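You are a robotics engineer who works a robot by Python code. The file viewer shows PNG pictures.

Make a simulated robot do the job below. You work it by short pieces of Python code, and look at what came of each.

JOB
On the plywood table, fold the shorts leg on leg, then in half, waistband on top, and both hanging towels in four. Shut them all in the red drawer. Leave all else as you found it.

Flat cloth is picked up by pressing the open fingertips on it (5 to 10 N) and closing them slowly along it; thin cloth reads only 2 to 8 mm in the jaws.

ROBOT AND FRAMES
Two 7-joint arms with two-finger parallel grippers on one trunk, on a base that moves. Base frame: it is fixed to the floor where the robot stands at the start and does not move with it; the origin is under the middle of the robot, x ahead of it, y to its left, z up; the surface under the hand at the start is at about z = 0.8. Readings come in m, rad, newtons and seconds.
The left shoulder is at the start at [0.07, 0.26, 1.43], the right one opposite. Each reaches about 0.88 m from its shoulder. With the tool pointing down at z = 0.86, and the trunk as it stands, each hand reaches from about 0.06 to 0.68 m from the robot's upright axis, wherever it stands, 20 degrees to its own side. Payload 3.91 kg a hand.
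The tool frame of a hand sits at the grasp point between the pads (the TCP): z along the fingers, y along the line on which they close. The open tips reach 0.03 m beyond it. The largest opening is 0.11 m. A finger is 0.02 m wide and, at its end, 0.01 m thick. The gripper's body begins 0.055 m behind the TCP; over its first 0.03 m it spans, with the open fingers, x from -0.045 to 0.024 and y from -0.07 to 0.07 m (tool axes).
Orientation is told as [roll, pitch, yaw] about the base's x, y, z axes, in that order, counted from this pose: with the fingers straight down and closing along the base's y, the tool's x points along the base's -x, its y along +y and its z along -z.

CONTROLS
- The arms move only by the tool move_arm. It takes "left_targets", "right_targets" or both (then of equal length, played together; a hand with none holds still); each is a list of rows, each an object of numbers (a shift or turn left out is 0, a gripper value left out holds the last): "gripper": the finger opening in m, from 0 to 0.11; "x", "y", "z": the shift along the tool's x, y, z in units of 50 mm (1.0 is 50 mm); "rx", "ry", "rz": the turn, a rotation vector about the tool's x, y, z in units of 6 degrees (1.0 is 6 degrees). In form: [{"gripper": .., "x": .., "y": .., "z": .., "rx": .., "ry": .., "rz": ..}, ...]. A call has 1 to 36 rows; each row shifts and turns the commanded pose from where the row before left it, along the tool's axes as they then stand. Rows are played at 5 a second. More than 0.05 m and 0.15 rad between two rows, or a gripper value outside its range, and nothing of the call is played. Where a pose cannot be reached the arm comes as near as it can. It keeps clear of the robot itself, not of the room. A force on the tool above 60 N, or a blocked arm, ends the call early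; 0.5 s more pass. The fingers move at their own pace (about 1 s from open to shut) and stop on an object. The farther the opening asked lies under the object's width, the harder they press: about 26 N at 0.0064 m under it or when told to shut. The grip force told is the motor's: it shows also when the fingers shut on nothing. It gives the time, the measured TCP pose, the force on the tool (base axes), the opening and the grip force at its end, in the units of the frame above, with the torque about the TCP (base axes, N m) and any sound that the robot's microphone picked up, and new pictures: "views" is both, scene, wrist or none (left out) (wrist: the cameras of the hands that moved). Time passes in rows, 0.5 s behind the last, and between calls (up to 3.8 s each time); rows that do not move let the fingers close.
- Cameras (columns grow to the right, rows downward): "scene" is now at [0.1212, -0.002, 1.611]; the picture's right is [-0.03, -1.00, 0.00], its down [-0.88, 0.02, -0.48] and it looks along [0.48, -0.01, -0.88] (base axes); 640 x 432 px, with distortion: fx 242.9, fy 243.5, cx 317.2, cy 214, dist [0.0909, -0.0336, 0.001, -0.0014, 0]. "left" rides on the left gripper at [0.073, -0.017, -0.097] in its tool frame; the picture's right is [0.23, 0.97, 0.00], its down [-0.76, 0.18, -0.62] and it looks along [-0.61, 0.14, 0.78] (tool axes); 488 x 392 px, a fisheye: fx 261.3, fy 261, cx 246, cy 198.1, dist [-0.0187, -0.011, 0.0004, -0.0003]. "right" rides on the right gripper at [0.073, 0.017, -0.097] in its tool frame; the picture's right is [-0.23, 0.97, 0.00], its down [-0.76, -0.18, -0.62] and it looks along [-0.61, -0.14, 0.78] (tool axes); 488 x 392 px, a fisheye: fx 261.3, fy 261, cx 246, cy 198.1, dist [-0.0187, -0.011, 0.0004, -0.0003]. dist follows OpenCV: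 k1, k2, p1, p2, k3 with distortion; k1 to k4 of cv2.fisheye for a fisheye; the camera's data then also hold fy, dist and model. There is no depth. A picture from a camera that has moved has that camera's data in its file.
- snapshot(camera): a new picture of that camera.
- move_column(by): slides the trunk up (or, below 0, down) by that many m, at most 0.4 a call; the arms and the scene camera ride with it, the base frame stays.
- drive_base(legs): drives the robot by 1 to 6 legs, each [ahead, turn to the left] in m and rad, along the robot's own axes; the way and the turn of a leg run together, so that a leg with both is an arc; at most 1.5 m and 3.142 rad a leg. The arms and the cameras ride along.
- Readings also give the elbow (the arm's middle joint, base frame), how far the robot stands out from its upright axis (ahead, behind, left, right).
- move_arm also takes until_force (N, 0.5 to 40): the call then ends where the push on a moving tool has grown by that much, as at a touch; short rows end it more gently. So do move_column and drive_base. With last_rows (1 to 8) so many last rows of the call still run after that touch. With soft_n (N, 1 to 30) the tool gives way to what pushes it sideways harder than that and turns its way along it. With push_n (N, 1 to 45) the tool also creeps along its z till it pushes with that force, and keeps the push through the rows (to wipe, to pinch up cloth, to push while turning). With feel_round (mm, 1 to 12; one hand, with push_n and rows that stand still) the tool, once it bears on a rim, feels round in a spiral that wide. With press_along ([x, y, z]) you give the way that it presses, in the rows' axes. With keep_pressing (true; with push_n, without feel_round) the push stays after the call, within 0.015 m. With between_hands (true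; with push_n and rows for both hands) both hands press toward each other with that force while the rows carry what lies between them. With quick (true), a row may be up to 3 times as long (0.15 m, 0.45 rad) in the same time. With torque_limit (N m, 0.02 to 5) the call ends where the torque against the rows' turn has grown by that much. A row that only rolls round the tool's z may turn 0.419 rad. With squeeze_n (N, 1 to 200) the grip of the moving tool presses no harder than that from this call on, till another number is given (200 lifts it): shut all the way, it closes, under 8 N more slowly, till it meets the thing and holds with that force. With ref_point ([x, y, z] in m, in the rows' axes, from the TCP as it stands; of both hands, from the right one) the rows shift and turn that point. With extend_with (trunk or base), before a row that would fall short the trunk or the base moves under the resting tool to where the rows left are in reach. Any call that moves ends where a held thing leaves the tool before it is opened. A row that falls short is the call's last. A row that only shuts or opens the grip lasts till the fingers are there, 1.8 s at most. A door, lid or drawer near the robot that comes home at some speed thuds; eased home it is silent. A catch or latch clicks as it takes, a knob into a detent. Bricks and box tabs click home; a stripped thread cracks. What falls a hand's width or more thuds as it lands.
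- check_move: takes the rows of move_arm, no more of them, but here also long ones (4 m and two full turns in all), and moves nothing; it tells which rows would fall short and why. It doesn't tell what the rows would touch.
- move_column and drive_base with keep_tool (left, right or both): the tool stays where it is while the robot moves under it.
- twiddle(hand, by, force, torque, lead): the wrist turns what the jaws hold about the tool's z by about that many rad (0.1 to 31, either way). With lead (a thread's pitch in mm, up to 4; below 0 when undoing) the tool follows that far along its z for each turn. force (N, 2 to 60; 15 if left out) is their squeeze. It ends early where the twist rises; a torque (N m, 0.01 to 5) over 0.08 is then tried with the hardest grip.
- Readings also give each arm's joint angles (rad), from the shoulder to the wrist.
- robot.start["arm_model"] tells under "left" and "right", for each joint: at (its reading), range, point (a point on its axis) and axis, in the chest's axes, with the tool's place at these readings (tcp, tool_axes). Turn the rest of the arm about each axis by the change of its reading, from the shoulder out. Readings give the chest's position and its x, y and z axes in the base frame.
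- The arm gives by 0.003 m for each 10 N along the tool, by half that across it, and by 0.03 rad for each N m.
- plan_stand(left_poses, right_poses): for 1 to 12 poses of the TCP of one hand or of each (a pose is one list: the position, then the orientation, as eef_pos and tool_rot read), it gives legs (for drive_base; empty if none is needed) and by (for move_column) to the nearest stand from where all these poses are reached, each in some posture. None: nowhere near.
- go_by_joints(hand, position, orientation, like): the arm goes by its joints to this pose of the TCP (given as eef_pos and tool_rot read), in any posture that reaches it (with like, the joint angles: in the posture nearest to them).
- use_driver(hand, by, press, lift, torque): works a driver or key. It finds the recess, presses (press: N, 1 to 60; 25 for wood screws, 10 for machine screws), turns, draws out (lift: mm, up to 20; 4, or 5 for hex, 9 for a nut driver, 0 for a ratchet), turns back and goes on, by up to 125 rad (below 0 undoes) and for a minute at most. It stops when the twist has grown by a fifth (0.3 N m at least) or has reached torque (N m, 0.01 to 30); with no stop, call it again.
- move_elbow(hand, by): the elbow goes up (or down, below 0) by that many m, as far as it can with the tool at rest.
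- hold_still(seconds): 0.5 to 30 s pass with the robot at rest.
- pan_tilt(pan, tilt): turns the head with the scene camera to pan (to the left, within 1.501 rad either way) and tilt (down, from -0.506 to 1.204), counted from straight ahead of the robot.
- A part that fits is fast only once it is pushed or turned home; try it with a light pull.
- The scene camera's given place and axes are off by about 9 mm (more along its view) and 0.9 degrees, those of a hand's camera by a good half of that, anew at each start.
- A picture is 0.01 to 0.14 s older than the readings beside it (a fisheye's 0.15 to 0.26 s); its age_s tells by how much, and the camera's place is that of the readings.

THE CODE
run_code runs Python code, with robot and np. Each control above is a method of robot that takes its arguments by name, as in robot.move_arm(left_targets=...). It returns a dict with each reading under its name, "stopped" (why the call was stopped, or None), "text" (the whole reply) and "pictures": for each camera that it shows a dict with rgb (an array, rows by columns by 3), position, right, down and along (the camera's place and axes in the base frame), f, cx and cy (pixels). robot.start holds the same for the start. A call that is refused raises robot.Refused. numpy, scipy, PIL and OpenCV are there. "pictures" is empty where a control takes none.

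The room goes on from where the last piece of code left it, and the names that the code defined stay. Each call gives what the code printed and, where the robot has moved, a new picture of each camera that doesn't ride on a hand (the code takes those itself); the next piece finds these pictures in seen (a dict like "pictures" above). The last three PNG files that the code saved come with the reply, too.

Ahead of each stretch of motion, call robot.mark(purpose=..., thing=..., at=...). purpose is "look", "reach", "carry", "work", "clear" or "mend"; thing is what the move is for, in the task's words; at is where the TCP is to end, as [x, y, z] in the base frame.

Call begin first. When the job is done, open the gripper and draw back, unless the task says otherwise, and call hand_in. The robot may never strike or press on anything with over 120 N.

Request:
begin()

```text
The code runs in /workdir/runs/start0.
clock: 0.0
left_eef_pos: [0.4353, 0.1401, 0.8103]
left_tool_rot: [0.0, 0.0, 0.0]
left_wrist_force: [0.0, 0.0, 0.0]
left_ft_torque: [0.0, 0.0, 0.0]
left_opening: 0.11
left_grip_force: 0.0
left_joint angles: [0.119, -0.047, -0.323, 1.354, 0.082, -1.482, 0.244]
left_elbow: [0.144, 0.232, 1.059]
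right_eef_pos: [0.5078, -0.2416, 0.9077]
right_tool_rot: [0.0, 0.0, 0.0]
right_wrist_force: [0.0, 0.0, 0.0]
right_ft_torque: [0.0, 0.0, 0.0]
right_opening: 0.11
right_grip_force: 0.1
right_joint angles: [0.262, -0.005, -0.066, 1.491, 0.073, -1.752, -0.007]
right_elbow: [0.198, -0.256, 1.073]
trunk travel left (down, up): [-0.94, 0.0]
robot x, y, heading: [0.0007, 0.0066, -0.003]
stands out: [0.55, 0.28, 0.32, 0.32]
chest position: [0.0002, 0.0001, 1.4299]
chest axes: [[1.0, 0.0, -0.0001], [0.0, 1.0, 0.0], [0.0001, 0.0, 1.0]]
head pan, tilt: [-0.028, 1.073]
at 0 s; pictures: scene
```

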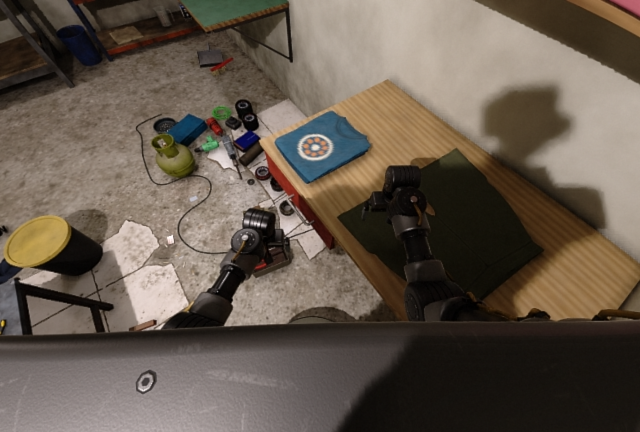

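```python
import numpy as np, cv2, json
from PIL import Image
print(robot.start.keys())
print(robot.start['text'])
print(robot.start['arm_model'])
def save(p,name,s=2):
    im=Image.fromarray(p['rgb']); im=im.resize((int(im.width*s),int(im.height*s)),Image.LANCZOS); im.save(name)
P={}
for c in ['scene','left','right']:
    r=robot.snapshot(camera=c)
    p=r['pictures'][c]; P[c]=p
    print(c,{k:v for k,v in p.items() if k!='rgb'})
    save(p,f'{c}0.png')
```

```text
dict_keys(['stopped', 'text', 'clock', 'left_eef_pos', 'left_tool_rot', 'left_wrist_force', 'left_ft_torque', 'left_opening', 'left_grip_force', 'left_joint angles', 'left_elbow', 'right_eef_pos', 'right_tool_rot', 'right_wrist_force', 'right_ft_torque', 'right_opening', 'right_grip_force', 'right_joint angles', 'right_elbow', 'trunk travel left (down, up)', 'robot x, y, heading', 'stands out', 'chest position', 'chest axes', 'head pan, tilt', 'pictures', 'arm_model'])
clock: 0.0
left_eef_pos: [0.4353, 0.1401, 0.8103]
left_tool_rot: [0.0, 0.0, 0.0]
left_wrist_force: [0.0, 0.0, 0.0]
left_ft_torque: [0.0, 0.0, 0.0]
left_opening: 0.11
left_grip_force: 0.0
left_joint angles: [0.119, -0.047, -0.323, 1.354, 0.082, -1.482, 0.244]
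left_elbow: [0.144, 0.232, 1.059]
right_eef_pos: [0.5078, -0.2416, 0.9077]
right_tool_rot: [0.0, 0.0, 0.0]
right_wrist_force: [0.0, 0.0, 0.0]
right_ft_torque: [0.0, 0.0, 0.0]
right_opening: 0.11
right_grip_force: 0.1
right_joint angles: [0.262, -0.005, -0.066, 1.491, 0.073, -1.752, -0.007]
right_elbow: [0.198, -0.256, 1.073]
trunk travel left (down, up): [-0.94, 0.0]
robot x, y, heading: [0.0007, 0.0066, -0.003]
stands out: [0.55, 0.28, 0.32, 0.32]
chest position: [0.0002, 0.0001, 1.4299]
chest axes: [[1.0, 0.0, -0.0001], [0.0, 1.0, 0.0], [0.0001, 0.0, 1.0]]
head pan, tilt: [-0.028, 1.073]
{'left': {'at': [0.11868, -0.04747, -0.32271, 1.3549, 0.08133, -1.48196, 0.24487], 'range': [[-1.15192, 2.96706], [-0.40143, 2.56563], [-2.56563, 2.56563], [0.03491, 2.51327], [-1.46608, 1.46608], [-2.00713, 2.00713], [-3.00197, 3.00197]], 'point': [[0.0698, 0.1878, 0.0001], [0.0698, 0.2602, 0.0001], [0.0833, 0.2548, -0.1125], [0.1438, 0.2324, -0.3713], [0.3601, 0.1589, -0.4226], [0.435, 0.1402, -0.4294], [0.435, 0.1402, -0.4844]], 'axis': [[0.0, -1.0, 0.0], [0.9929, 0.0, 0.1186], [-0.1185, 0.0475, 0.9918], [-0.3202, -0.9473, 0.0071], [0.0857, -0.0215, 0.9961], [-0.2425, -0.9701, -0.0001], [-0.0003, 0.0, 1.0]], 'slides': [False, False, False, False, False, False, False], 'tcp': [0.4351, 0.1402, -0.6194], 'tool_axes': [[-1.0, 0.0001, -0.0003], [0.0001, 1.0, 0.0], [0.0003, 0.0, -1.0]]}, 'right': {'at': [0.26232, -0.00436, -0.06615, 1.48981, 0.07261, -1.75161, -0.00628], 'range': [[-1.15192, 2.96706], [-0.40143, 2.56563], [-2.56563, 2.56563], [0.03491, 2.51327], [-1.46608, 1.46608], [-2.00713, 2.00713], [-3.00197, 3.00197]], 'point': [[0.0698, -0.1877, 0.0001], [0.0698, -0.2601, 0.0001], [0.0993, -0.2596, -0.1095], [0.1978, -0.2564, -0.3573], [0.4312, -0.2411, -0.346], [0.5075, -0.2416, -0.332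], [0.5075, -0.2415, -0.387]], 'axis': [[0.0, -1.0, 0.0], [-0.9658, 0.0, -0.2594], [0.2594, 0.0043, -0.9658], [0.065, -0.9978, 0.013], [0.1805, -0.001, -0.9836], [-0.0064, -1.0, -0.0001], [0.0007, 0.0001, -1.0]], 'slides': [False, False, False, False, False, False, False], 'tcp': [0.5076, -0.2415, -0.522], 'tool_axes': [[-1.0, 0.0001, -0.0007], [0.0001, 1.0, 0.0001], [0.0007, 0.0001, -1.0]]}}
scene {'position': array([ 0.1212, -0.002 ,  1.611 ]), 'right': array([-0.0277, -0.9996,  0.    ]), 'down': array([-0.8786,  0.0243, -0.4769]), 'along': array([ 0.4768, -0.0132, -0.8789]), 'f': 242.9, 'cx': 317.2, 'cy': 214.0, 'fy': 243.5, 'dist': array([ 0.0909, -0.0336,  0.001 , -0.0014,  0.    ]), 'model': 'radial', 'age_s': 0.03}
left {'position': array([0.3622, 0.1228, 0.9075]), 'right': array([-2.270e-01,  9.739e-01,  7.000e-04]), 'down': array([0.7614, 0.177 , 0.6237]), 'along': array([ 0.6072,  0.1421, -0.7817]), 'f': 261.3, 'cx': 246.0, 'cy': 198.1, 'fy': 261.0, 'dist': array([-0.0187, -0.011 ,  0.0004, -0.0003]), 'model': 'fisheye', 'age_s': 0.195}
right {'position': array([ 0.4357, -0.2245,  1.0042]), 'right': array([2.277e-01, 9.737e-01, 8.000e-04]), 'down': array([ 0.7611, -0.1786,  0.6235]), 'along': array([ 0.6073, -0.1414, -0.7818]), 'f': 261.3, 'cx': 246.0, 'cy': 198.1, 'fy': 261.0, 'dist': array([-0.0187, -0.011 ,  0.0004, -0.0003]), 'model': 'fisheye', 'age_s': 0.208}
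at 0 s; pictures: scene0.png, left0.png, right0.png
```

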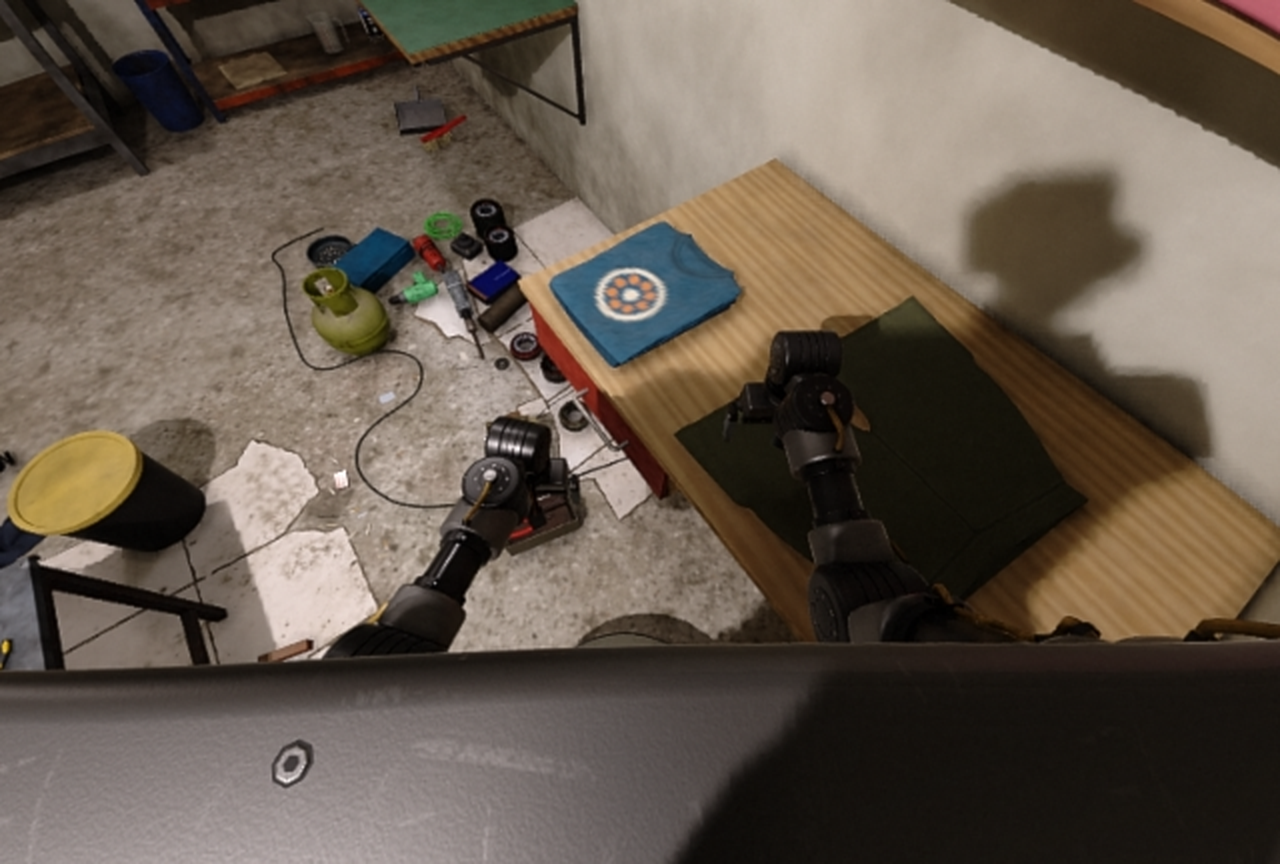

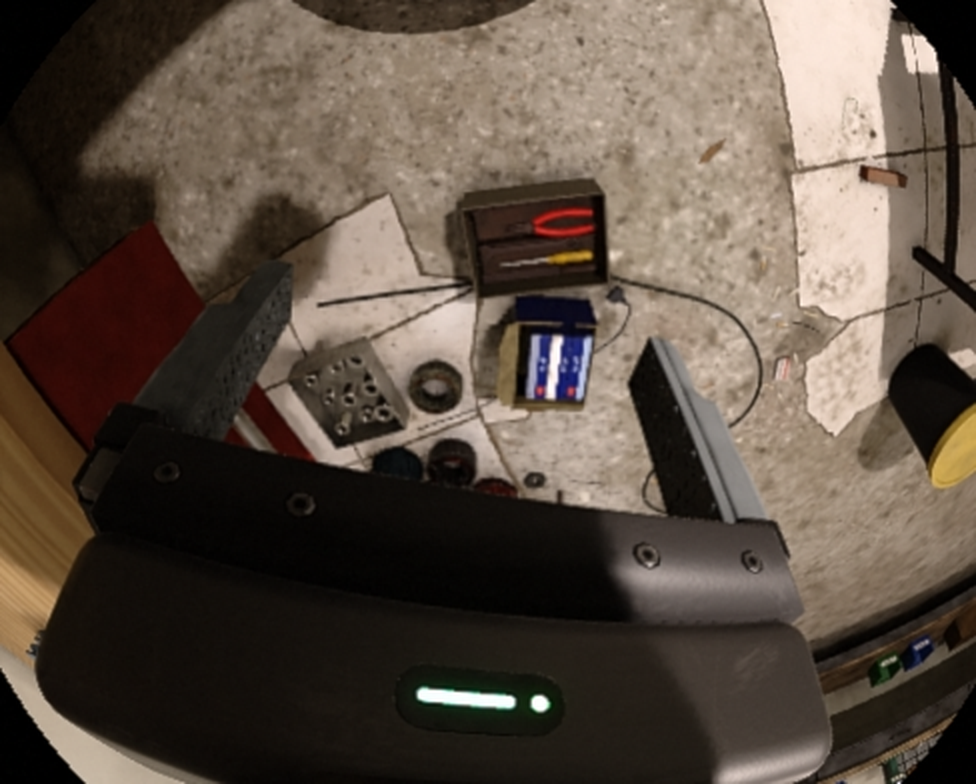

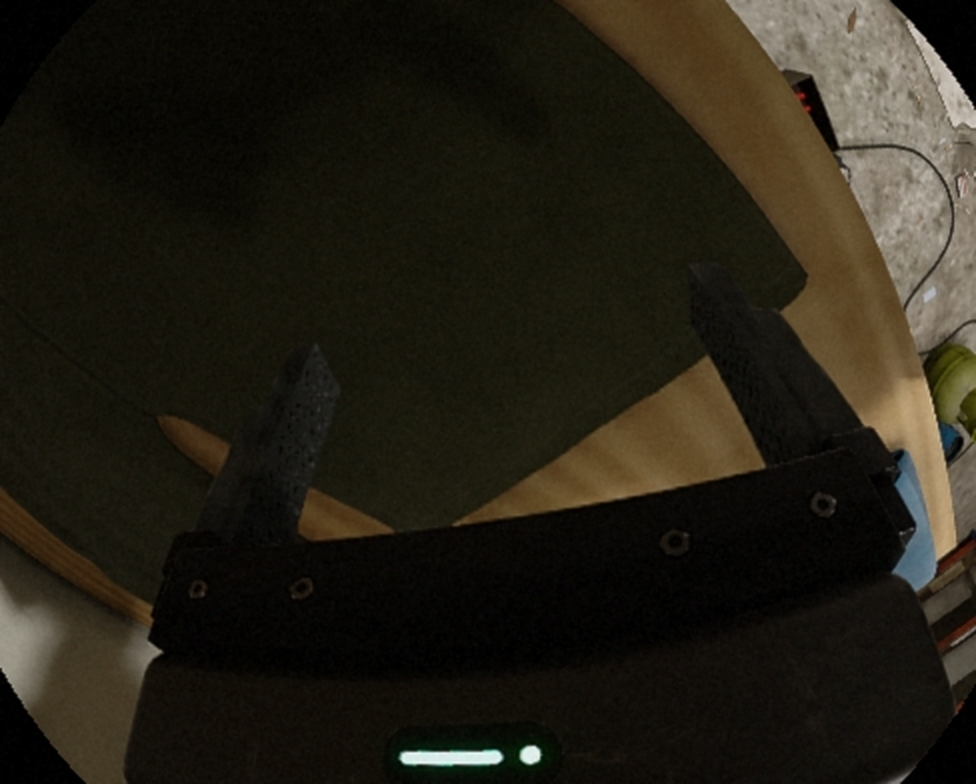

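```python
robot.mark(purpose="look",thing="hanging towels",at=[0.5078,-0.2416,0.9077])
r=robot.pan_tilt(pan=-1.0,tilt=0.55)
p=r['pictures']['scene']; P['s1']=p
print({k:v for k,v in p.items() if k!='rgb'})
save(p,'s1.png')
```

```text
{'position': array([ 0.1046, -0.0848,  1.657 ]), 'right': array([-8.418e-01, -5.398e-01,  1.000e-04]), 'down': array([-0.2821,  0.4398, -0.8526]), 'along': array([ 0.4602, -0.7177, -0.5225]), 'f': 242.9, 'cx': 317.2, 'cy': 214.0, 'fy': 243.5, 'dist': array([ 0.0909, -0.0336,  0.001 , -0.0014,  0.    ]), 'model': 'radial', 'age_s': 0.053}
at 2 s; pictures: scene, s1.png
```

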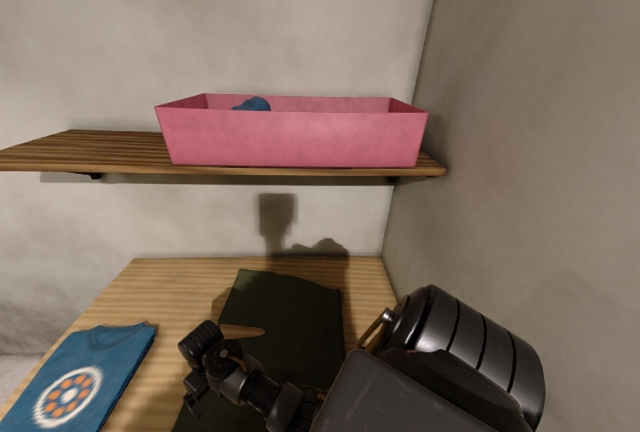

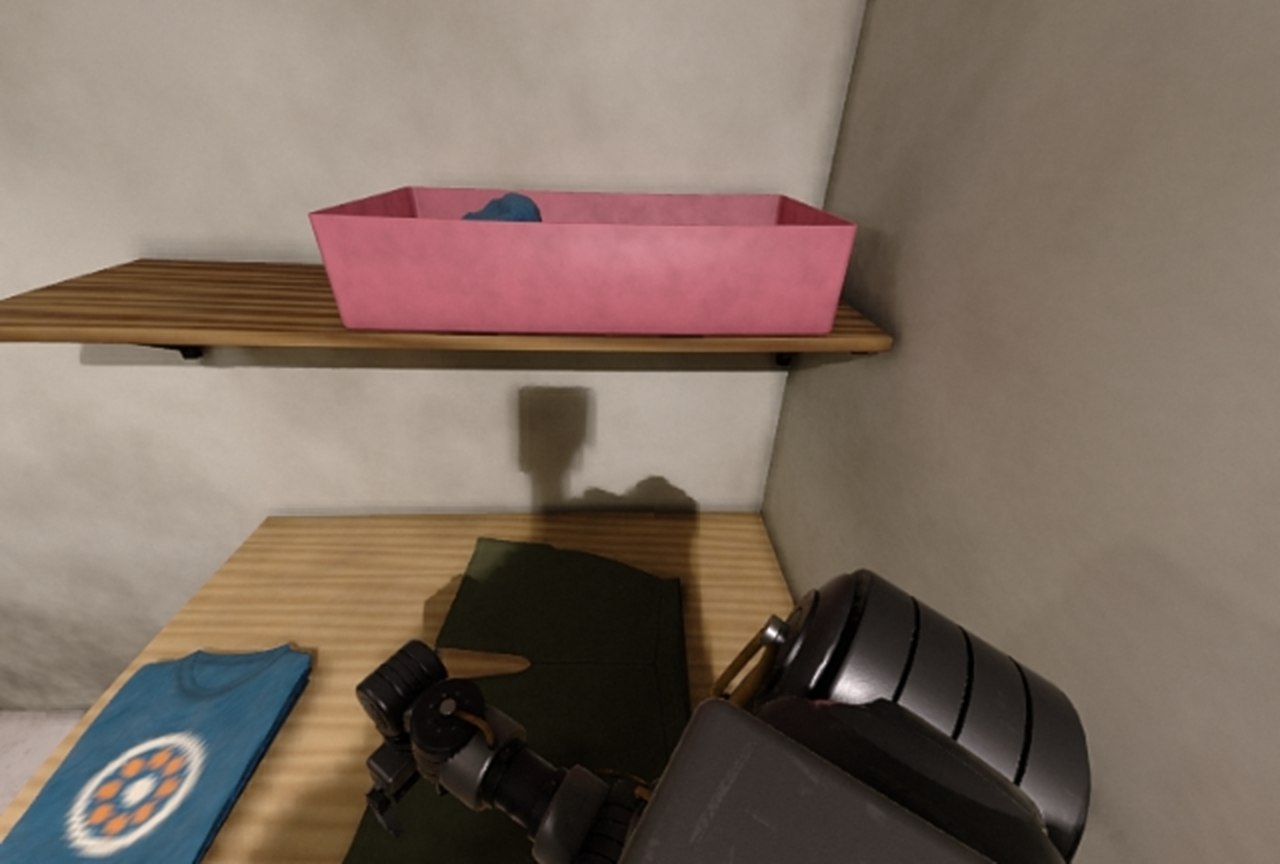

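```python
r=robot.pan_tilt(pan=0.15,tilt=0.35)
p=r['pictures']['scene']; P['s2']=p
print({k:v for k,v in p.items() if k!='rgb'})
save(p,'s2.png')
```

```text
{'position': array([0.1541, 0.0157, 1.6777]), 'right': array([ 1.500e-01, -9.887e-01, -1.000e-04]), 'down': array([-0.3387, -0.0513, -0.9395]), 'along': array([ 0.9289,  0.141 , -0.3425]), 'f': 242.9, 'cx': 317.2, 'cy': 214.0, 'fy': 243.5, 'dist': array([ 0.0909, -0.0336,  0.001 , -0.0014,  0.    ]), 'model': 'radial', 'age_s': 0.03}
at 3 s; pictures: scene, s2.png
```

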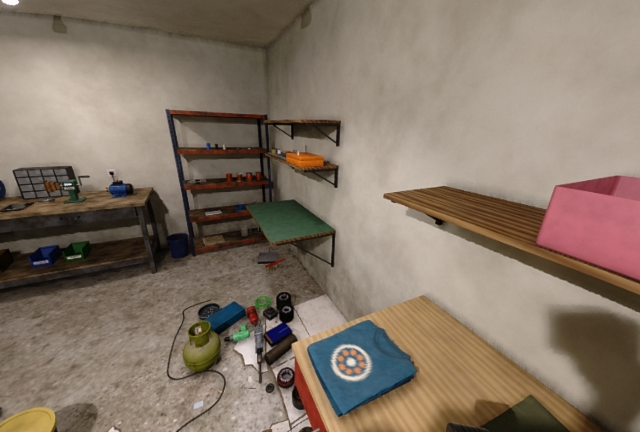

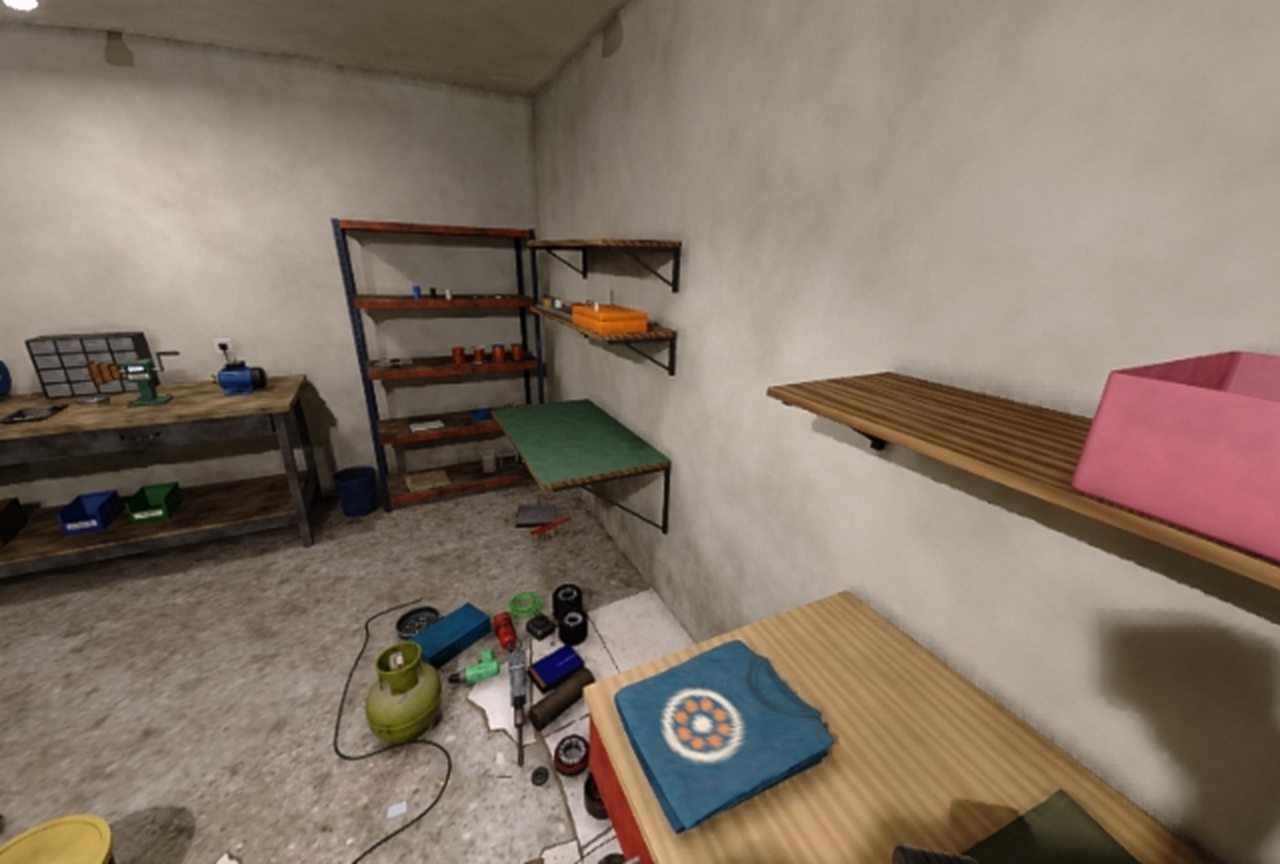

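```python
r=robot.pan_tilt(pan=1.5,tilt=0.5)
p=r['pictures']['scene']; P['s3']=p
print({k:v for k,v in p.items() if k!='rgb'})
save(p,'s3.png')
```

```text
{'position': array([0.0577, 0.102 , 1.6623]), 'right': array([ 9.973e-01, -7.350e-02, -1.000e-04]), 'down': array([-0.0352, -0.4762, -0.8786]), 'along': array([ 0.0645,  0.8762, -0.4775]), 'f': 242.9, 'cx': 317.2, 'cy': 214.0, 'fy': 243.5, 'dist': array([ 0.0909, -0.0336,  0.001 , -0.0014,  0.    ]), 'model': 'radial', 'age_s': 0.038}
at 5 s; pictures: scene, s3.png
```

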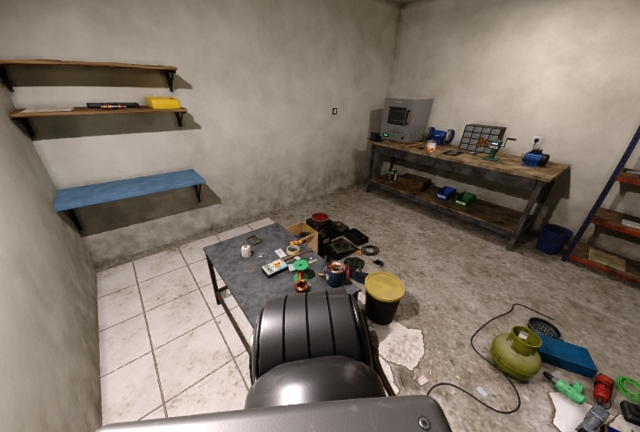

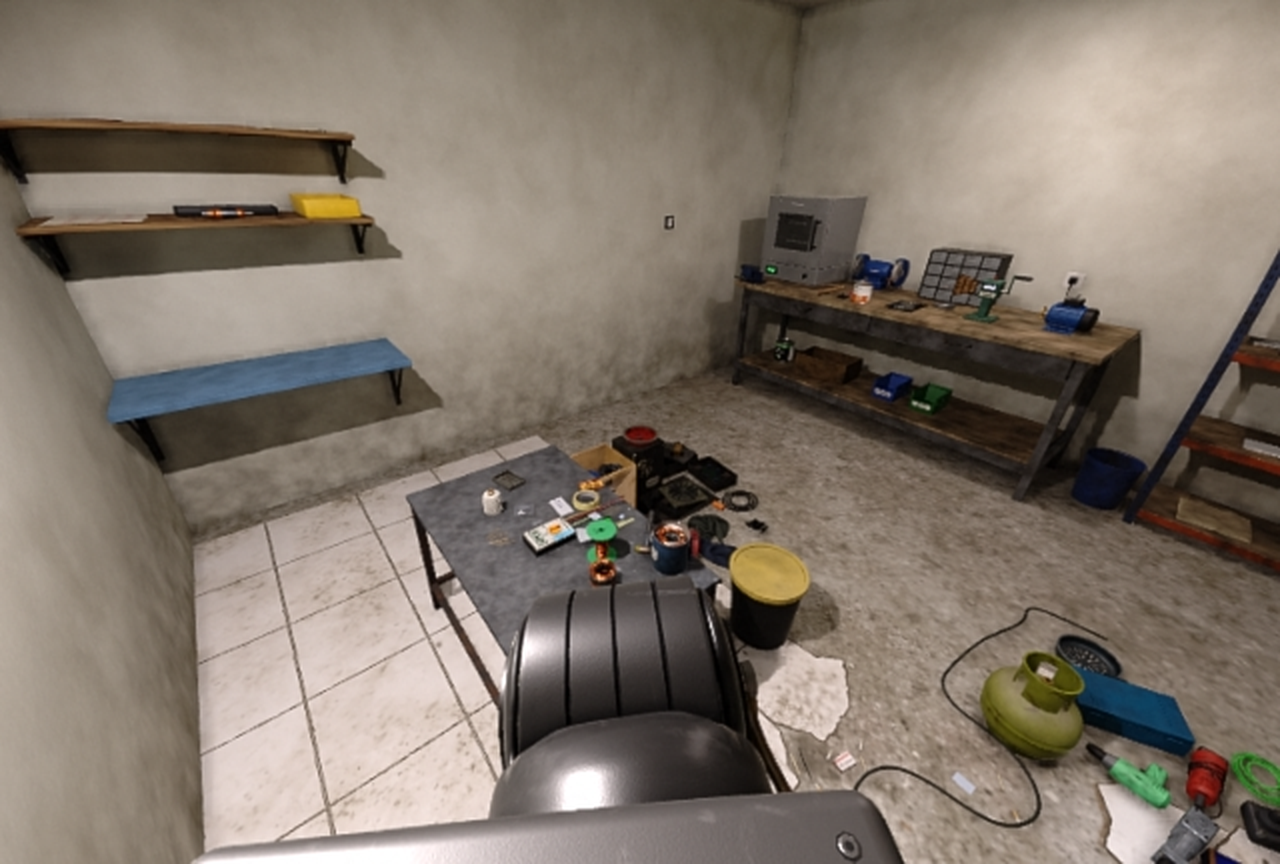

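```python
def Kof(p): return np.array([[p['f'],0,p['cx']],[0,p['fy'],p['cy']],[0,0,1.]])
def Rof(p): return np.array([p['right'],p['down'],p['along']]).T
def ray(p,u,v):
    pt=np.array([[[u,v]]],float)
    if p['model']=='fisheye': n=cv2.fisheye.undistortPoints(pt,Kof(p),np.array(p['dist'],float))[0,0]
    else: n=cv2.undistortPointsIter(pt,Kof(p),np.array(p['dist'],float),None,None,(3,100,1e-9))[0,0]
    d=Rof(p)@np.array([n[0],n[1],1.]); return np.array(p['position']),d/np.linalg.norm(d)
def onz(p,u,v,z):
    o,d=ray(p,u,v); return o+d*(z-o[2])/d[2]
def proj(p,X):
    X=np.atleast_2d(np.array(X,float)); c=(X-p['position'])@Rof(p)
    if p['model']=='fisheye':
        r=np.hypot(c[:,0],c[:,1]); th=np.arctan2(r,c[:,2]); k=p['dist']
        td=th*(1+k[0]*th**2+k[1]*th**4+k[2]*th**6+k[3]*th**8)
        s=td/np.maximum(r,1e-9)
        return np.stack([p['f']*c[:,0]*s+p['cx'],p['fy']*c[:,1]*s+p['cy']],1)
    x=c[:,0]/c[:,2]; y=c[:,1]/c[:,2]; k1,k2,p1,p2,k3=p['dist']; r2=x*x+y*y
    g=1+k1*r2+k2*r2**2+k3*r2**3
    xd=x*g+2*p1*x*y+p2*(r2+2*x*x); yd=y*g+p1*(r2+2*y*y)+2*p2*x*y
    uv=np.stack([p['f']*xd+p['cx'],p['fy']*yd+p['cy']],1)
    uv[(c[:,2]<0.01)|(r2>2.9)]=-1e4
    return uv
def tri(obs):
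    A=np.zeros((3,3));b=np.zeros(3);rs=[]
    for p,u,v in obs:
        o,d=ray(p,u,v); M=np.eye(3)-np.outer(d,d); A+=M;b+=M@o; rs.append((o,M))
    X=np.linalg.solve(A,b); return X,[round(float(np.linalg.norm(M@(X-o))),4) for o,M in rs]
np.set_printoptions(precision=4,suppress=True)
# shorts near hem corner
print(tri([(P['scene'],675/2,435/2),(P['right'],806/2,275/2)]))
print(tri([(P['s1'],529/2,663/2),(P['right'],158/2,417/2)]))
print('far-left table corner',tri([(P['scene'],775/2,158/2),(P['s1'],268/2,517/2),(P['s2'],845/2,591/2)]))
for z in (0.75,0.8):
    print(z)
    for n,(p,u,v) in dict(fl=(P['scene'],518,282),bl=(P['scene'],775,158),fr=(P['scene'],795,640),br=(P['s1'],762,514),bl2=(P['s1'],268,517),fl2=(P['s2'],584,688),bl3=(P['s2'],845,591)).items():
        print(n,onz(p,u/2,v/2,z))
print('floor wall',onz(P['s3'],193/2,540/2,0),onz(P['s3'],203/2,850/2,0))
```

```text
(array([ 0.5546, -0.0919,  0.7914]), [0.0054, 0.0054])
(array([ 0.5571, -0.4434,  0.8194]), [0.0049, 0.0049])
far-left table corner (array([ 1.2405, -0.3598,  0.8866]), [0.0122, 0.0195, 0.0149])
0.75
fl [0.9892 0.2501 0.75  ]
bl [ 1.4286 -0.4294  0.75  ]
fr [ 0.1962 -0.2617  0.75  ]
br [ 0.3631 -1.1399  0.75  ]
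bl2 [ 1.4813 -0.4233  0.75  ]
fl2 [0.9763 0.2544 0.75  ]
bl3 [ 1.4131 -0.4058  0.75  ]
0.8
fl [0.9388 0.2355 0.8   ]
bl [ 1.3527 -0.4046  0.8   ]
fr [ 0.1919 -0.2466  0.8   ]
br [ 0.3488 -1.0817  0.8   ]
bl2 [ 1.4054 -0.4046  0.8   ]
fl2 [0.932  0.2415 0.8   ]
bl3 [ 1.3453 -0.3831  0.8   ]
floor wall [-1.9368  2.1805  0.    ] [-1.05    0.8706  0.    ]
at 5 s; pictures: none, as the robot has not moved
```

```python
TH=np.radians(33.0)
eu=np.array([np.cos(TH),np.sin(TH),0]); ew=np.array([np.sin(TH),-np.cos(TH),0]); ez=np.array([0,0,1.])
def B(u,w,z): return u*eu+w*ew+z*ez
def T(X): X=np.array(X); return np.array([X@eu,X@ew,X[...,2]]).T
def ortho(p,z,u0,u1,w0,w1,res=0.002,gain=1.0,grid=0.1,gamma=1.0):
    # picture: u grows to the left, w grows up
    us=np.arange(u1,u0,-res); ws=np.arange(w1,w0,-res)
    U,W=np.meshgrid(us,ws); X=U[...,None]*eu+W[...,None]*ew+z*ez
    uv=proj(p,X.reshape(-1,3)).reshape(*U.shape,2).astype(np.float32)
    im=cv2.remap(p['rgb'],uv[...,0],uv[...,1],cv2.INTER_CUBIC)
    im=(255*np.clip((im/255.*gain),0,1)**gamma).astype(np.uint8).copy()
    if grid:
        ov=im.copy()
        for g in np.arange(np.ceil(u0/grid)*grid,u1,grid):
            x=int(round((u1-g)/res)); cv2.line(ov,(x,0),(x,im.shape[0]),(0,255,255),1); cv2.putText(im,f'{g:.2f}',(x+2,12),0,0.4,(255,255,0),1); cv2.putText(ov,f'{g:.2f}',(x+2,12),0,0.4,(255,255,0),1)
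        for g in np.arange(np.ceil(w0/grid)*grid,w1,grid):
            y=int(round((w1-g)/res)); cv2.line(ov,(0,y),(im.shape[1],y),(0,255,255),1); cv2.putText(im,f'{g:.2f}',(2,y-2),0,0.4,(255,255,0),1); cv2.putText(ov,f'{g:.2f}',(2,y-2),0,0.4,(255,255,0),1)
        im=cv2.addWeighted(im,0.72,ov,0.28,0)
    return im
Image.fromarray(ortho(P['scene'],0,-0.6,2.0,-1.4,1.1,0.0025,grid=0.2)).save('a.png')
Image.fromarray(ortho(P['left'],0,-0.6,2.0,-1.4,1.1,0.0025,grid=0.2)).save('b.png')
Image.fromarray(ortho(P['scene'],0.8,-0.4,1.0,0.1,1.2,0.00125,gamma=0.6)).save('c.png')
```

```text
at 5 s; pictures: a.png, b.png, c.png
```

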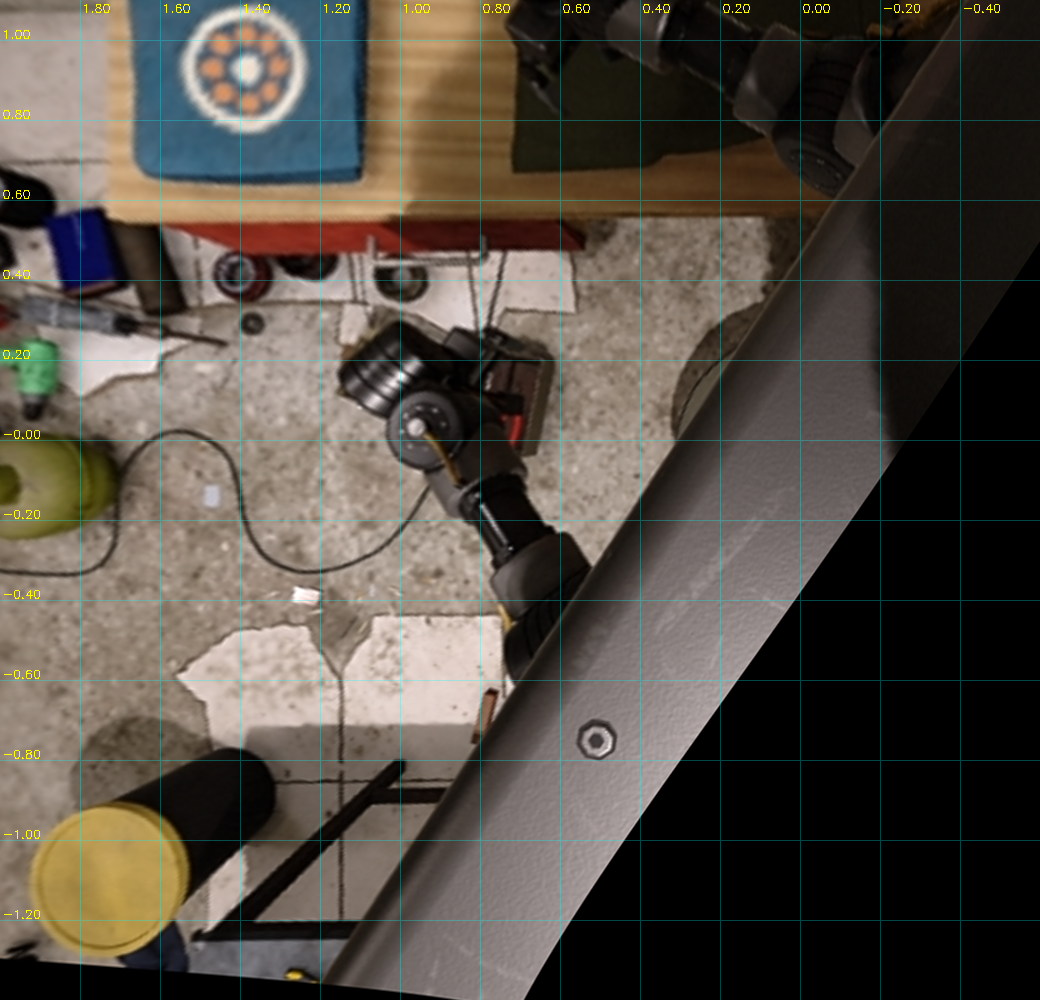

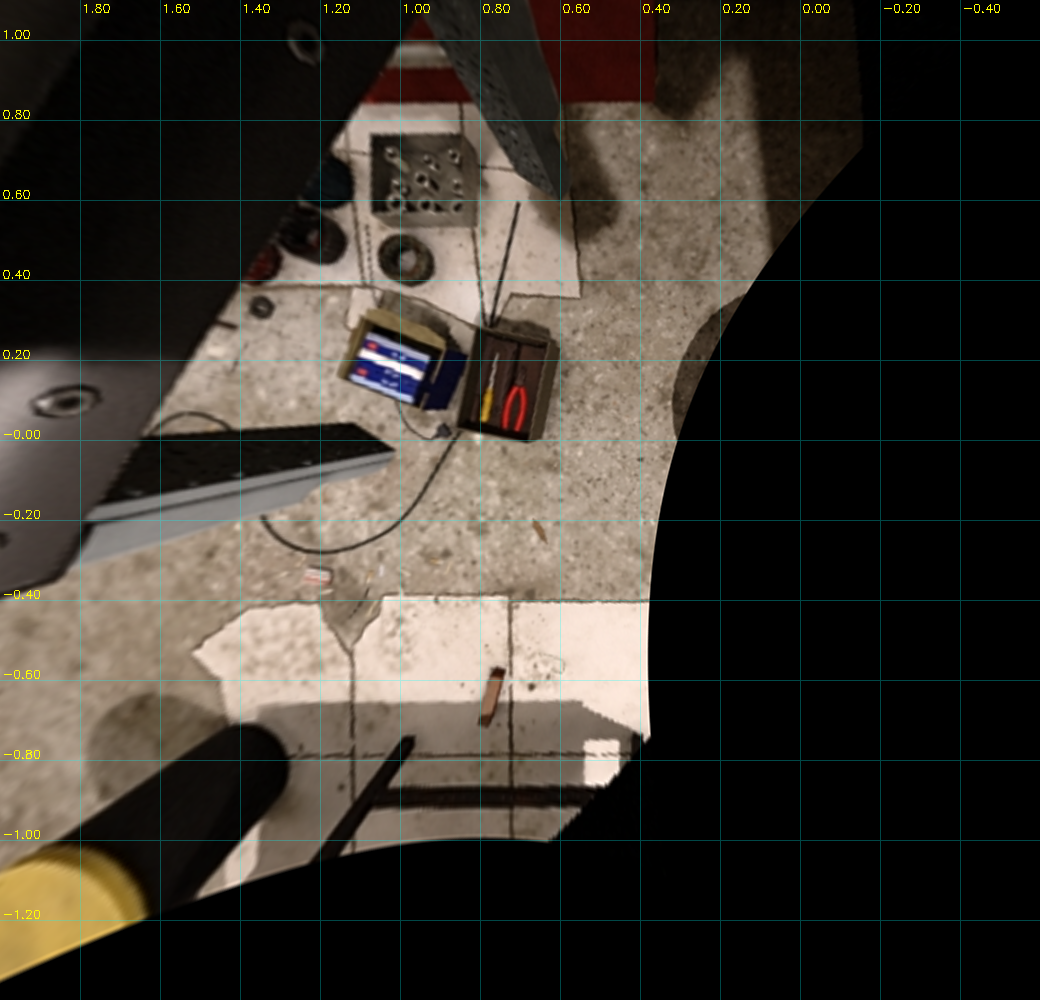

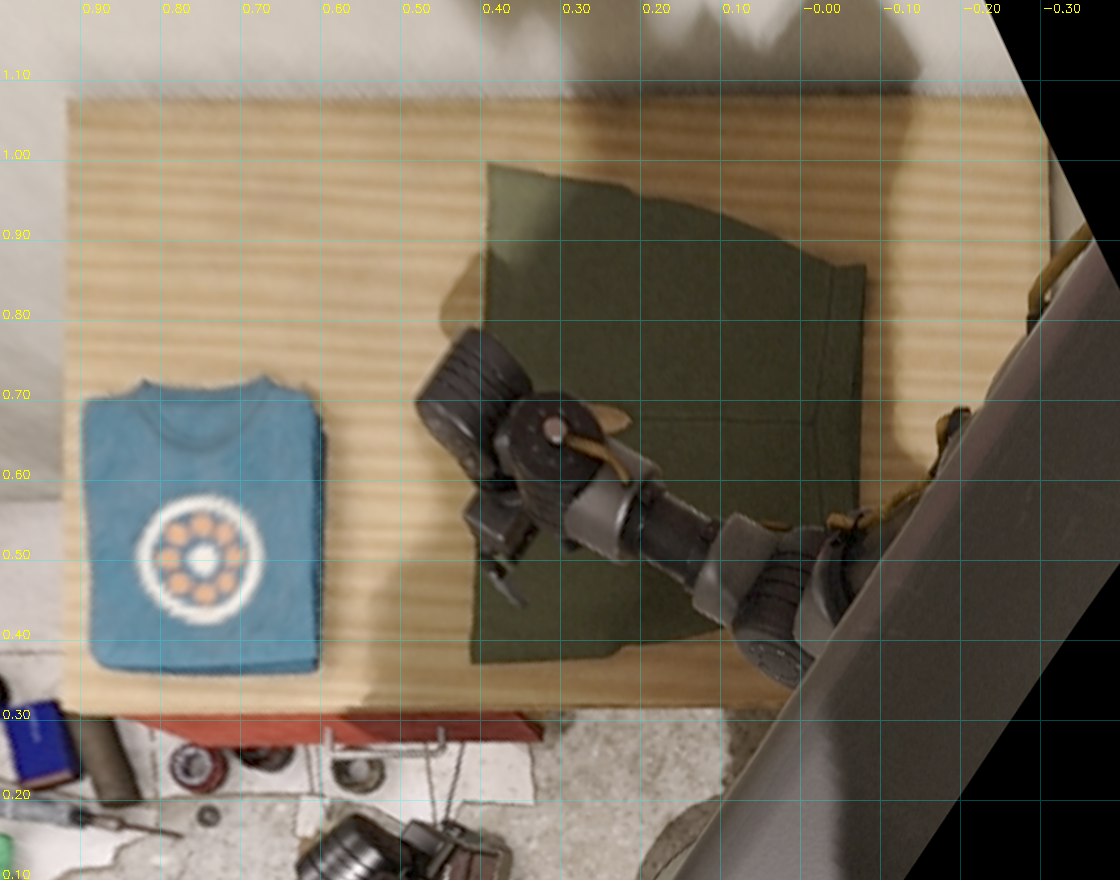

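```python
r=robot.pan_tilt(pan=-1.5,tilt=0.45)
p=r['pictures']['scene']; P['s4']=p
print({k:v for k,v in p.items() if k!='rgb'})
save(p,'s4.png')
```

```text
{'position': array([ 0.0575, -0.1032,  1.6672]), 'right': array([-0.9975, -0.071 ,  0.0001]), 'down': array([-0.031 ,  0.4338, -0.9005]), 'along': array([ 0.0639, -0.8982, -0.4349]), 'f': 242.9, 'cx': 317.2, 'cy': 214.0, 'fy': 243.5, 'dist': array([ 0.0909, -0.0336,  0.001 , -0.0014,  0.    ]), 'model': 'radial', 'age_s': 0.049}
at 8 s; pictures: scene, s4.png
```

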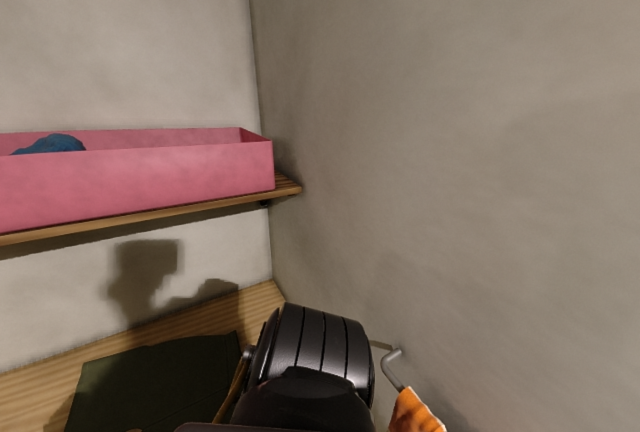

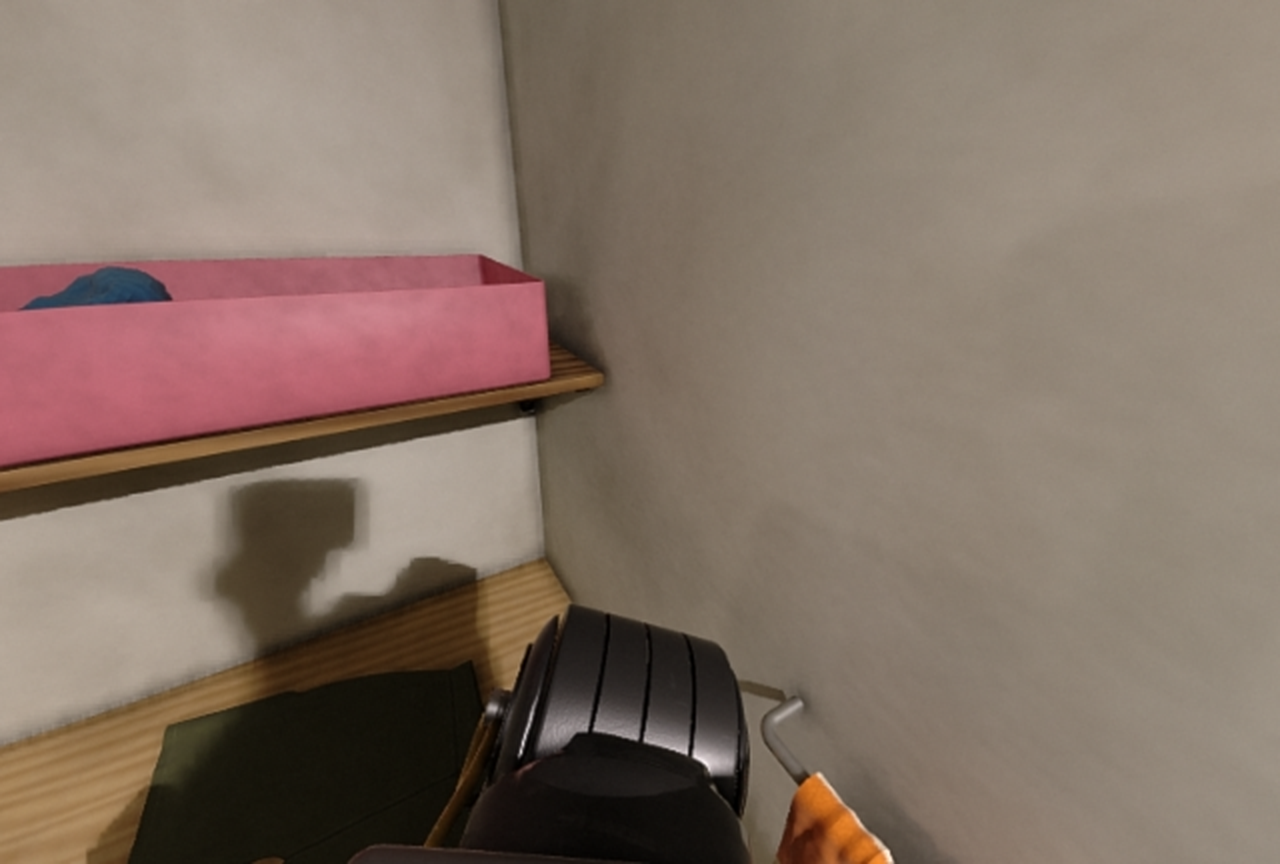

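```python
def onplane(p,u,v,n,c):
    o,d=ray(p,u,v); return o+d*(c-o@n)/(d@n)
for U in (-0.31,-0.35):
    print(T(onplane(P['s4'],797/2,703/2,eu,U)),T(onplane(P['s4'],768/2,722/2,eu,U+0.06)),T(onplane(P['s4'],815/2,775/2,eu,U+0.06)))
print('corner',T(onz(P['s4'],545/2,559/2,0.8)),T(onz(P['s1'],762/2,514/2,0.8)))
print('shelf back left',T(onplane(P['s2'],888/2,373/2,ew,1.08)),T(onplane(P['s1'],140/2,260/2,ew,1.08)))
for z in (1.33,1.35,1.37):
  print('shelf front',T(onz(P['s2'],768/2,389/2,z)),T(onz(P['s1'],892/2,338/2,z)),T(onz(P['s4'],603/2,374/2,z)))
X,e=tri([(P['s1'],856/2,225/2),(P['s4'],545/2,281/2)]);print(T(X),e)
X,e=tri([(P['s1'],309/2,213/2),(P['s2'],1113/2,371/2)]);print(T(X),e)
help(robot.check_move); print([a for a in dir(robot) if not a.startswith('_')])
```

```text
[-0.31    0.3288  1.2042] [-0.25    0.3112  1.2415] [-0.25    0.26    1.2471]
[-0.35    0.3567  1.1429] [-0.29    0.3431  1.1711] [-0.29    0.2835  1.1777]
corner [-0.2912  1.1139  0.8   ] [-0.2966  1.0972  0.8   ]
shelf back left [0.9261 1.08   1.4011] [0.9234 1.08   1.4309]
shelf front [1.1352 0.9125 1.33  ] [-0.4243  0.9668  1.33  ] [-0.4128  0.9845  1.33  ]
shelf front [1.0778 0.864  1.35  ] [-0.3958  0.9155  1.35  ] [-0.3888  0.9331  1.35  ]
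shelf front [1.0204 0.8156 1.37  ] [-0.3673  0.8642  1.37  ] [-0.3648  0.8817  1.37  ]
[-0.2364  0.7837  1.552 ] [0.0036, 0.0036]
[0.4016 0.7348 1.5594] [0.007, 0.007]
Help on function call in module __main__:

call(**given)

['Refused', 'start']
at 8 s; pictures: none, as the robot has not moved
```

```python
from scipy.spatial.transform import Rotation as Rot, Slerp
R0=np.diag([-1.,1,-1])
def Rrpy(rpy): return Rot.from_euler('xyz',rpy).as_matrix()@R0
def rpyR(R): return Rot.from_matrix(R@R0.T).as_euler('xyz')
S=dict(robot.start)
def upd(r):
    for k,v in r.items():
        if k not in('pictures',): S[k]=v
    return r
upd(r)
def pose(h): return np.array(S[h+'_eef_pos'],float),Rrpy(S[h+'_tool_rot'])
def rows_from(p,R,seq):
    out=[]
    for (q,Q,g) in seq:
        d=R.T@(np.array(q)-p)/0.05; rv=Rot.from_matrix(R.T@Q).as_rotvec()/np.radians(6)
        row=dict(x=float(d[0]),y=float(d[1]),z=float(d[2]),rx=float(rv[0]),ry=float(rv[1]),rz=float(rv[2]))
        if g is not None: row['gripper']=float(g)
        out.append(row); p,R=np.array(q),Q
    return out
p0,Rr=pose('left')
for z in (0.5,0.7,0.85,1.0,1.1):
    zz=max(z,0.62)
    seq=[([0.3,0.0,zz],Rr,None)]+[([x,0.0,zz],Rr,None) for x in np.arange(0.28,0.05,-0.02)]
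    r=robot.check_move(left_targets=rows_from(p0,Rr,seq)); print(z,r['text'][:1500]);print()
print(r.keys())
```

```text
0.5 left hand would fall short: row 1, 2, 3, 4, 5, 6, 7, 8, 9 (row 1: the arm would meet the robot's body; short by 0.057 m and 0.0 rad; the last pose is in reach with the trunk moved by -0.05 m; with extend_with the robot looks for a place from which the rows are in reach)

0.7 every row is in reach

0.85 every row is in reach

1.0 left hand would fall short: row 1, 2, 3, 4, 5, 6, 7, 8, 9, 10, 11, 12, 13 (row 1: joint 6 at its end (1 is at the shoulder); short by 0.045 m and 0.0 rad; no clear posture reaches the last pose from here; it does with the base -0.2 m ahead and 0.0 to the left and the trunk moved by -0.3; it does with the tool turned by [-0.262, 0.0, 0.0] rad about the base axes; with extend_with the robot looks for a place from which the rows are in reach)

1.1 left hand would fall short: row 1, 2, 3, 4, 5, 6, 7, 8, 9, 10, 11, 12, 13 (row 1: joint 6 at its end (1 is at the shoulder); short by 0.158 m and 0.0 rad; no clear posture reaches the last pose from here; it does with the base -0.45 m ahead and 0.0 to the left; with extend_with the robot looks for a place from which the rows are in reach)

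dict_keys(['stopped', 'text', 'left hand would fall short', 'pictures'])
at 8 s; pictures: scene
```

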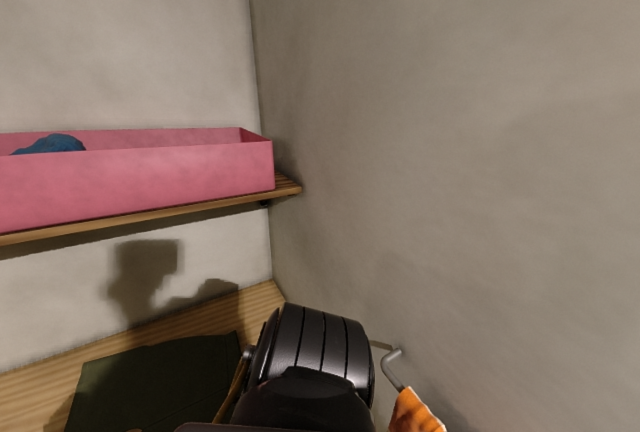

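```python
xs=np.arange(0.1,-0.22,-0.02)
seq=[([0.3,0.0,0.8],Rr,None)]+[([x,0.0,0.8],Rr,None) for x in xs]
r=robot.check_move(left_targets=rows_from(p0,Rr,seq)); print(list(zip(range(2,40),xs.round(2))),r['text'][:1500]);print()
# chest underside: tool pointing to the right, rising under the chest
Q=Rrpy([-np.pi/2,0,0]); print(Q)
zs=np.arange(0.9,1.35,0.025)
for x in (0.08,0.2):
    seq=[([0.3,0.0,0.8],Rr,None),([0.2,-0.05,0.85],Q,None)]+[([x,-0.05,z],Q,None) for z in zs]
    r=robot.check_move(left_targets=rows_from(p0,Rr,seq)); print(list(zip(range(3,40),zs.round(3))),r['text'][:1500]);print()
```

```text
[(2, np.float64(0.1)), (3, np.float64(0.08)), (4, np.float64(0.06)), (5, np.float64(0.04)), (6, np.float64(0.02)), (7, np.float64(-0.0)), (8, np.float64(-0.02)), (9, np.float64(-0.04)), (10, np.float64(-0.06)), (11, np.float64(-0.08)), (12, np.float64(-0.1)), (13, np.float64(-0.12)), (14, np.float64(-0.14)), (15, np.float64(-0.16)), (16, np.float64(-0.18)), (17, np.float64(-0.2))] left hand would fall short: row 6, 7, 8, 9, 10, 11, 12, 13, 14, 15, 16, 17 (row 6: the arm would meet the robot's body; short by 0.019 m and 0.0 rad; no clear posture reaches the last pose from here; it does with the base 0.1 m ahead and 0.0 to the left; with extend_with the robot looks for a place from which the rows are in reach)

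[[-1.  0.  0.]
 [ 0.  0. -1.]
 [ 0. -1. -0.]]
[(3, np.float64(0.9)), (4, np.float64(0.925)), (5, np.float64(0.95)), (6, np.float64(0.975)), (7, np.float64(1.0)), (8, np.float64(1.025)), (9, np.float64(1.05)), (10, np.float64(1.075)), (11, np.float64(1.1)), (12, np.float64(1.125)), (13, np.float64(1.15)), (14, np.float64(1.175)), (15, np.float64(1.2)), (16, np.float64(1.225)), (17, np.float64(1.25)), (18, np.float64(1.275)), (19, np.float64(1.3)), (20, np.float64(1.325))] left hand would fall short: row 14, 15, 16, 17, 18, 19, 20 (row 14: the arm would meet the robot's body; short by 0.003 m and 0.0 rad; the last pose is in reach with the trunk moved by -0.55 m; with extend_with the robot looks for a place from which the rows are in reach)

[(3, np.float64(0.9)), (4, np.float64(0.925)), (5, np.float64(0.95)), (6, np.float64(0.975)), (7, np.float64(1.0)), (8, np.float64(1.025)), (9, np.float64(1.05)), (10, np.float64(1.075)), (11, np.float64(1.1)), (12, np.float64(1.125)), (13, np.float64(1.15)), (14, np.float64(1.175)), (15, np.float64(1.2)), (16, np.float64(1.225)), (17, np.float64(1.25)), (18, np.float64(1.275)), (19, np.float64(1.3)), (20, np.float64(1.325))] left hand would fall short: row 16, 17, 18, 19, 20 (row 16: the arm would meet the robot's body; short by 0.019 m and 0.0 rad; the last pose is in reach with the trunk moved by -0.35 m; with extend_with the robot looks for a place from which the rows are in reach)
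at 8 s; pictures: scene
```

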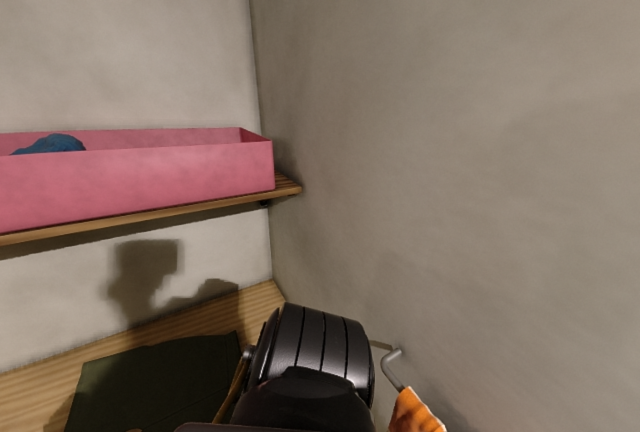

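```python
from scipy.optimize import least_squares
AM=robot.start['arm_model']
def fk(h,q):
    m=AM[h]; R=np.eye(3); t=np.zeros(3); pts=[]
    for i in range(7):
        pt=np.array(m['point'][i]); ax=np.array(m['axis'][i]); ax=ax/np.linalg.norm(ax)
        pts.append(R@pt+t)
        Ri=Rot.from_rotvec(ax*(q[i]-m['at'][i])).as_matrix()
        t=R@(pt-Ri@pt)+t; R=R@Ri
    return R@np.array(m['tcp'])+t,R@np.array(m['tool_axes']).T,np.array(pts)
def ik(h,p,R,q0=None,reg=0.002):
    m=AM[h]; lo,hi=np.array(m['range']).T
    q0=np.array(m['at']) if q0 is None else np.clip(q0,lo+1e-3,hi-1e-3)
    def f(q):
        a,A,_=fk(h,q); return np.r_[a-p,0.3*Rot.from_matrix(A@R.T).as_rotvec(),reg*(q-q0)]
    s=least_squares(f,q0,bounds=(lo,hi),max_nfev=60); return s.x,np.linalg.norm(f(s.x)[:6])
# in chest frame
for cz in (1.43,1.33,1.25,1.2):
    for h,y,yaw in (('left',0.18,-np.pi/2),('right',-0.24,np.pi/2)):
        ok=[]
        for x in np.arange(0.08,0.8,0.04):
            q,e=ik(h,np.array([x,y,0.83-cz]),Rrpy([0,0,yaw]))
            if e<0.002: ok.append(round(x,2))
        print(cz,h,ok[0],ok[-1])
print(Rrpy([0,0,-np.pi/2]))
```

```text
1.43 left 0.08 0.6
1.43 right 0.08 0.6
1.33 left 0.08 0.68
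1.33 right 0.08 0.68
1.25 left 0.56 0.68
1.25 right 0.24 0.72
1.2 left 0.64 0.72
1.2 right 0.64 0.72
[[-0.  1.  0.]
 [ 1.  0.  0.]
 [ 0.  0. -1.]]
at 8 s; pictures: none, as the robot has not moved
```

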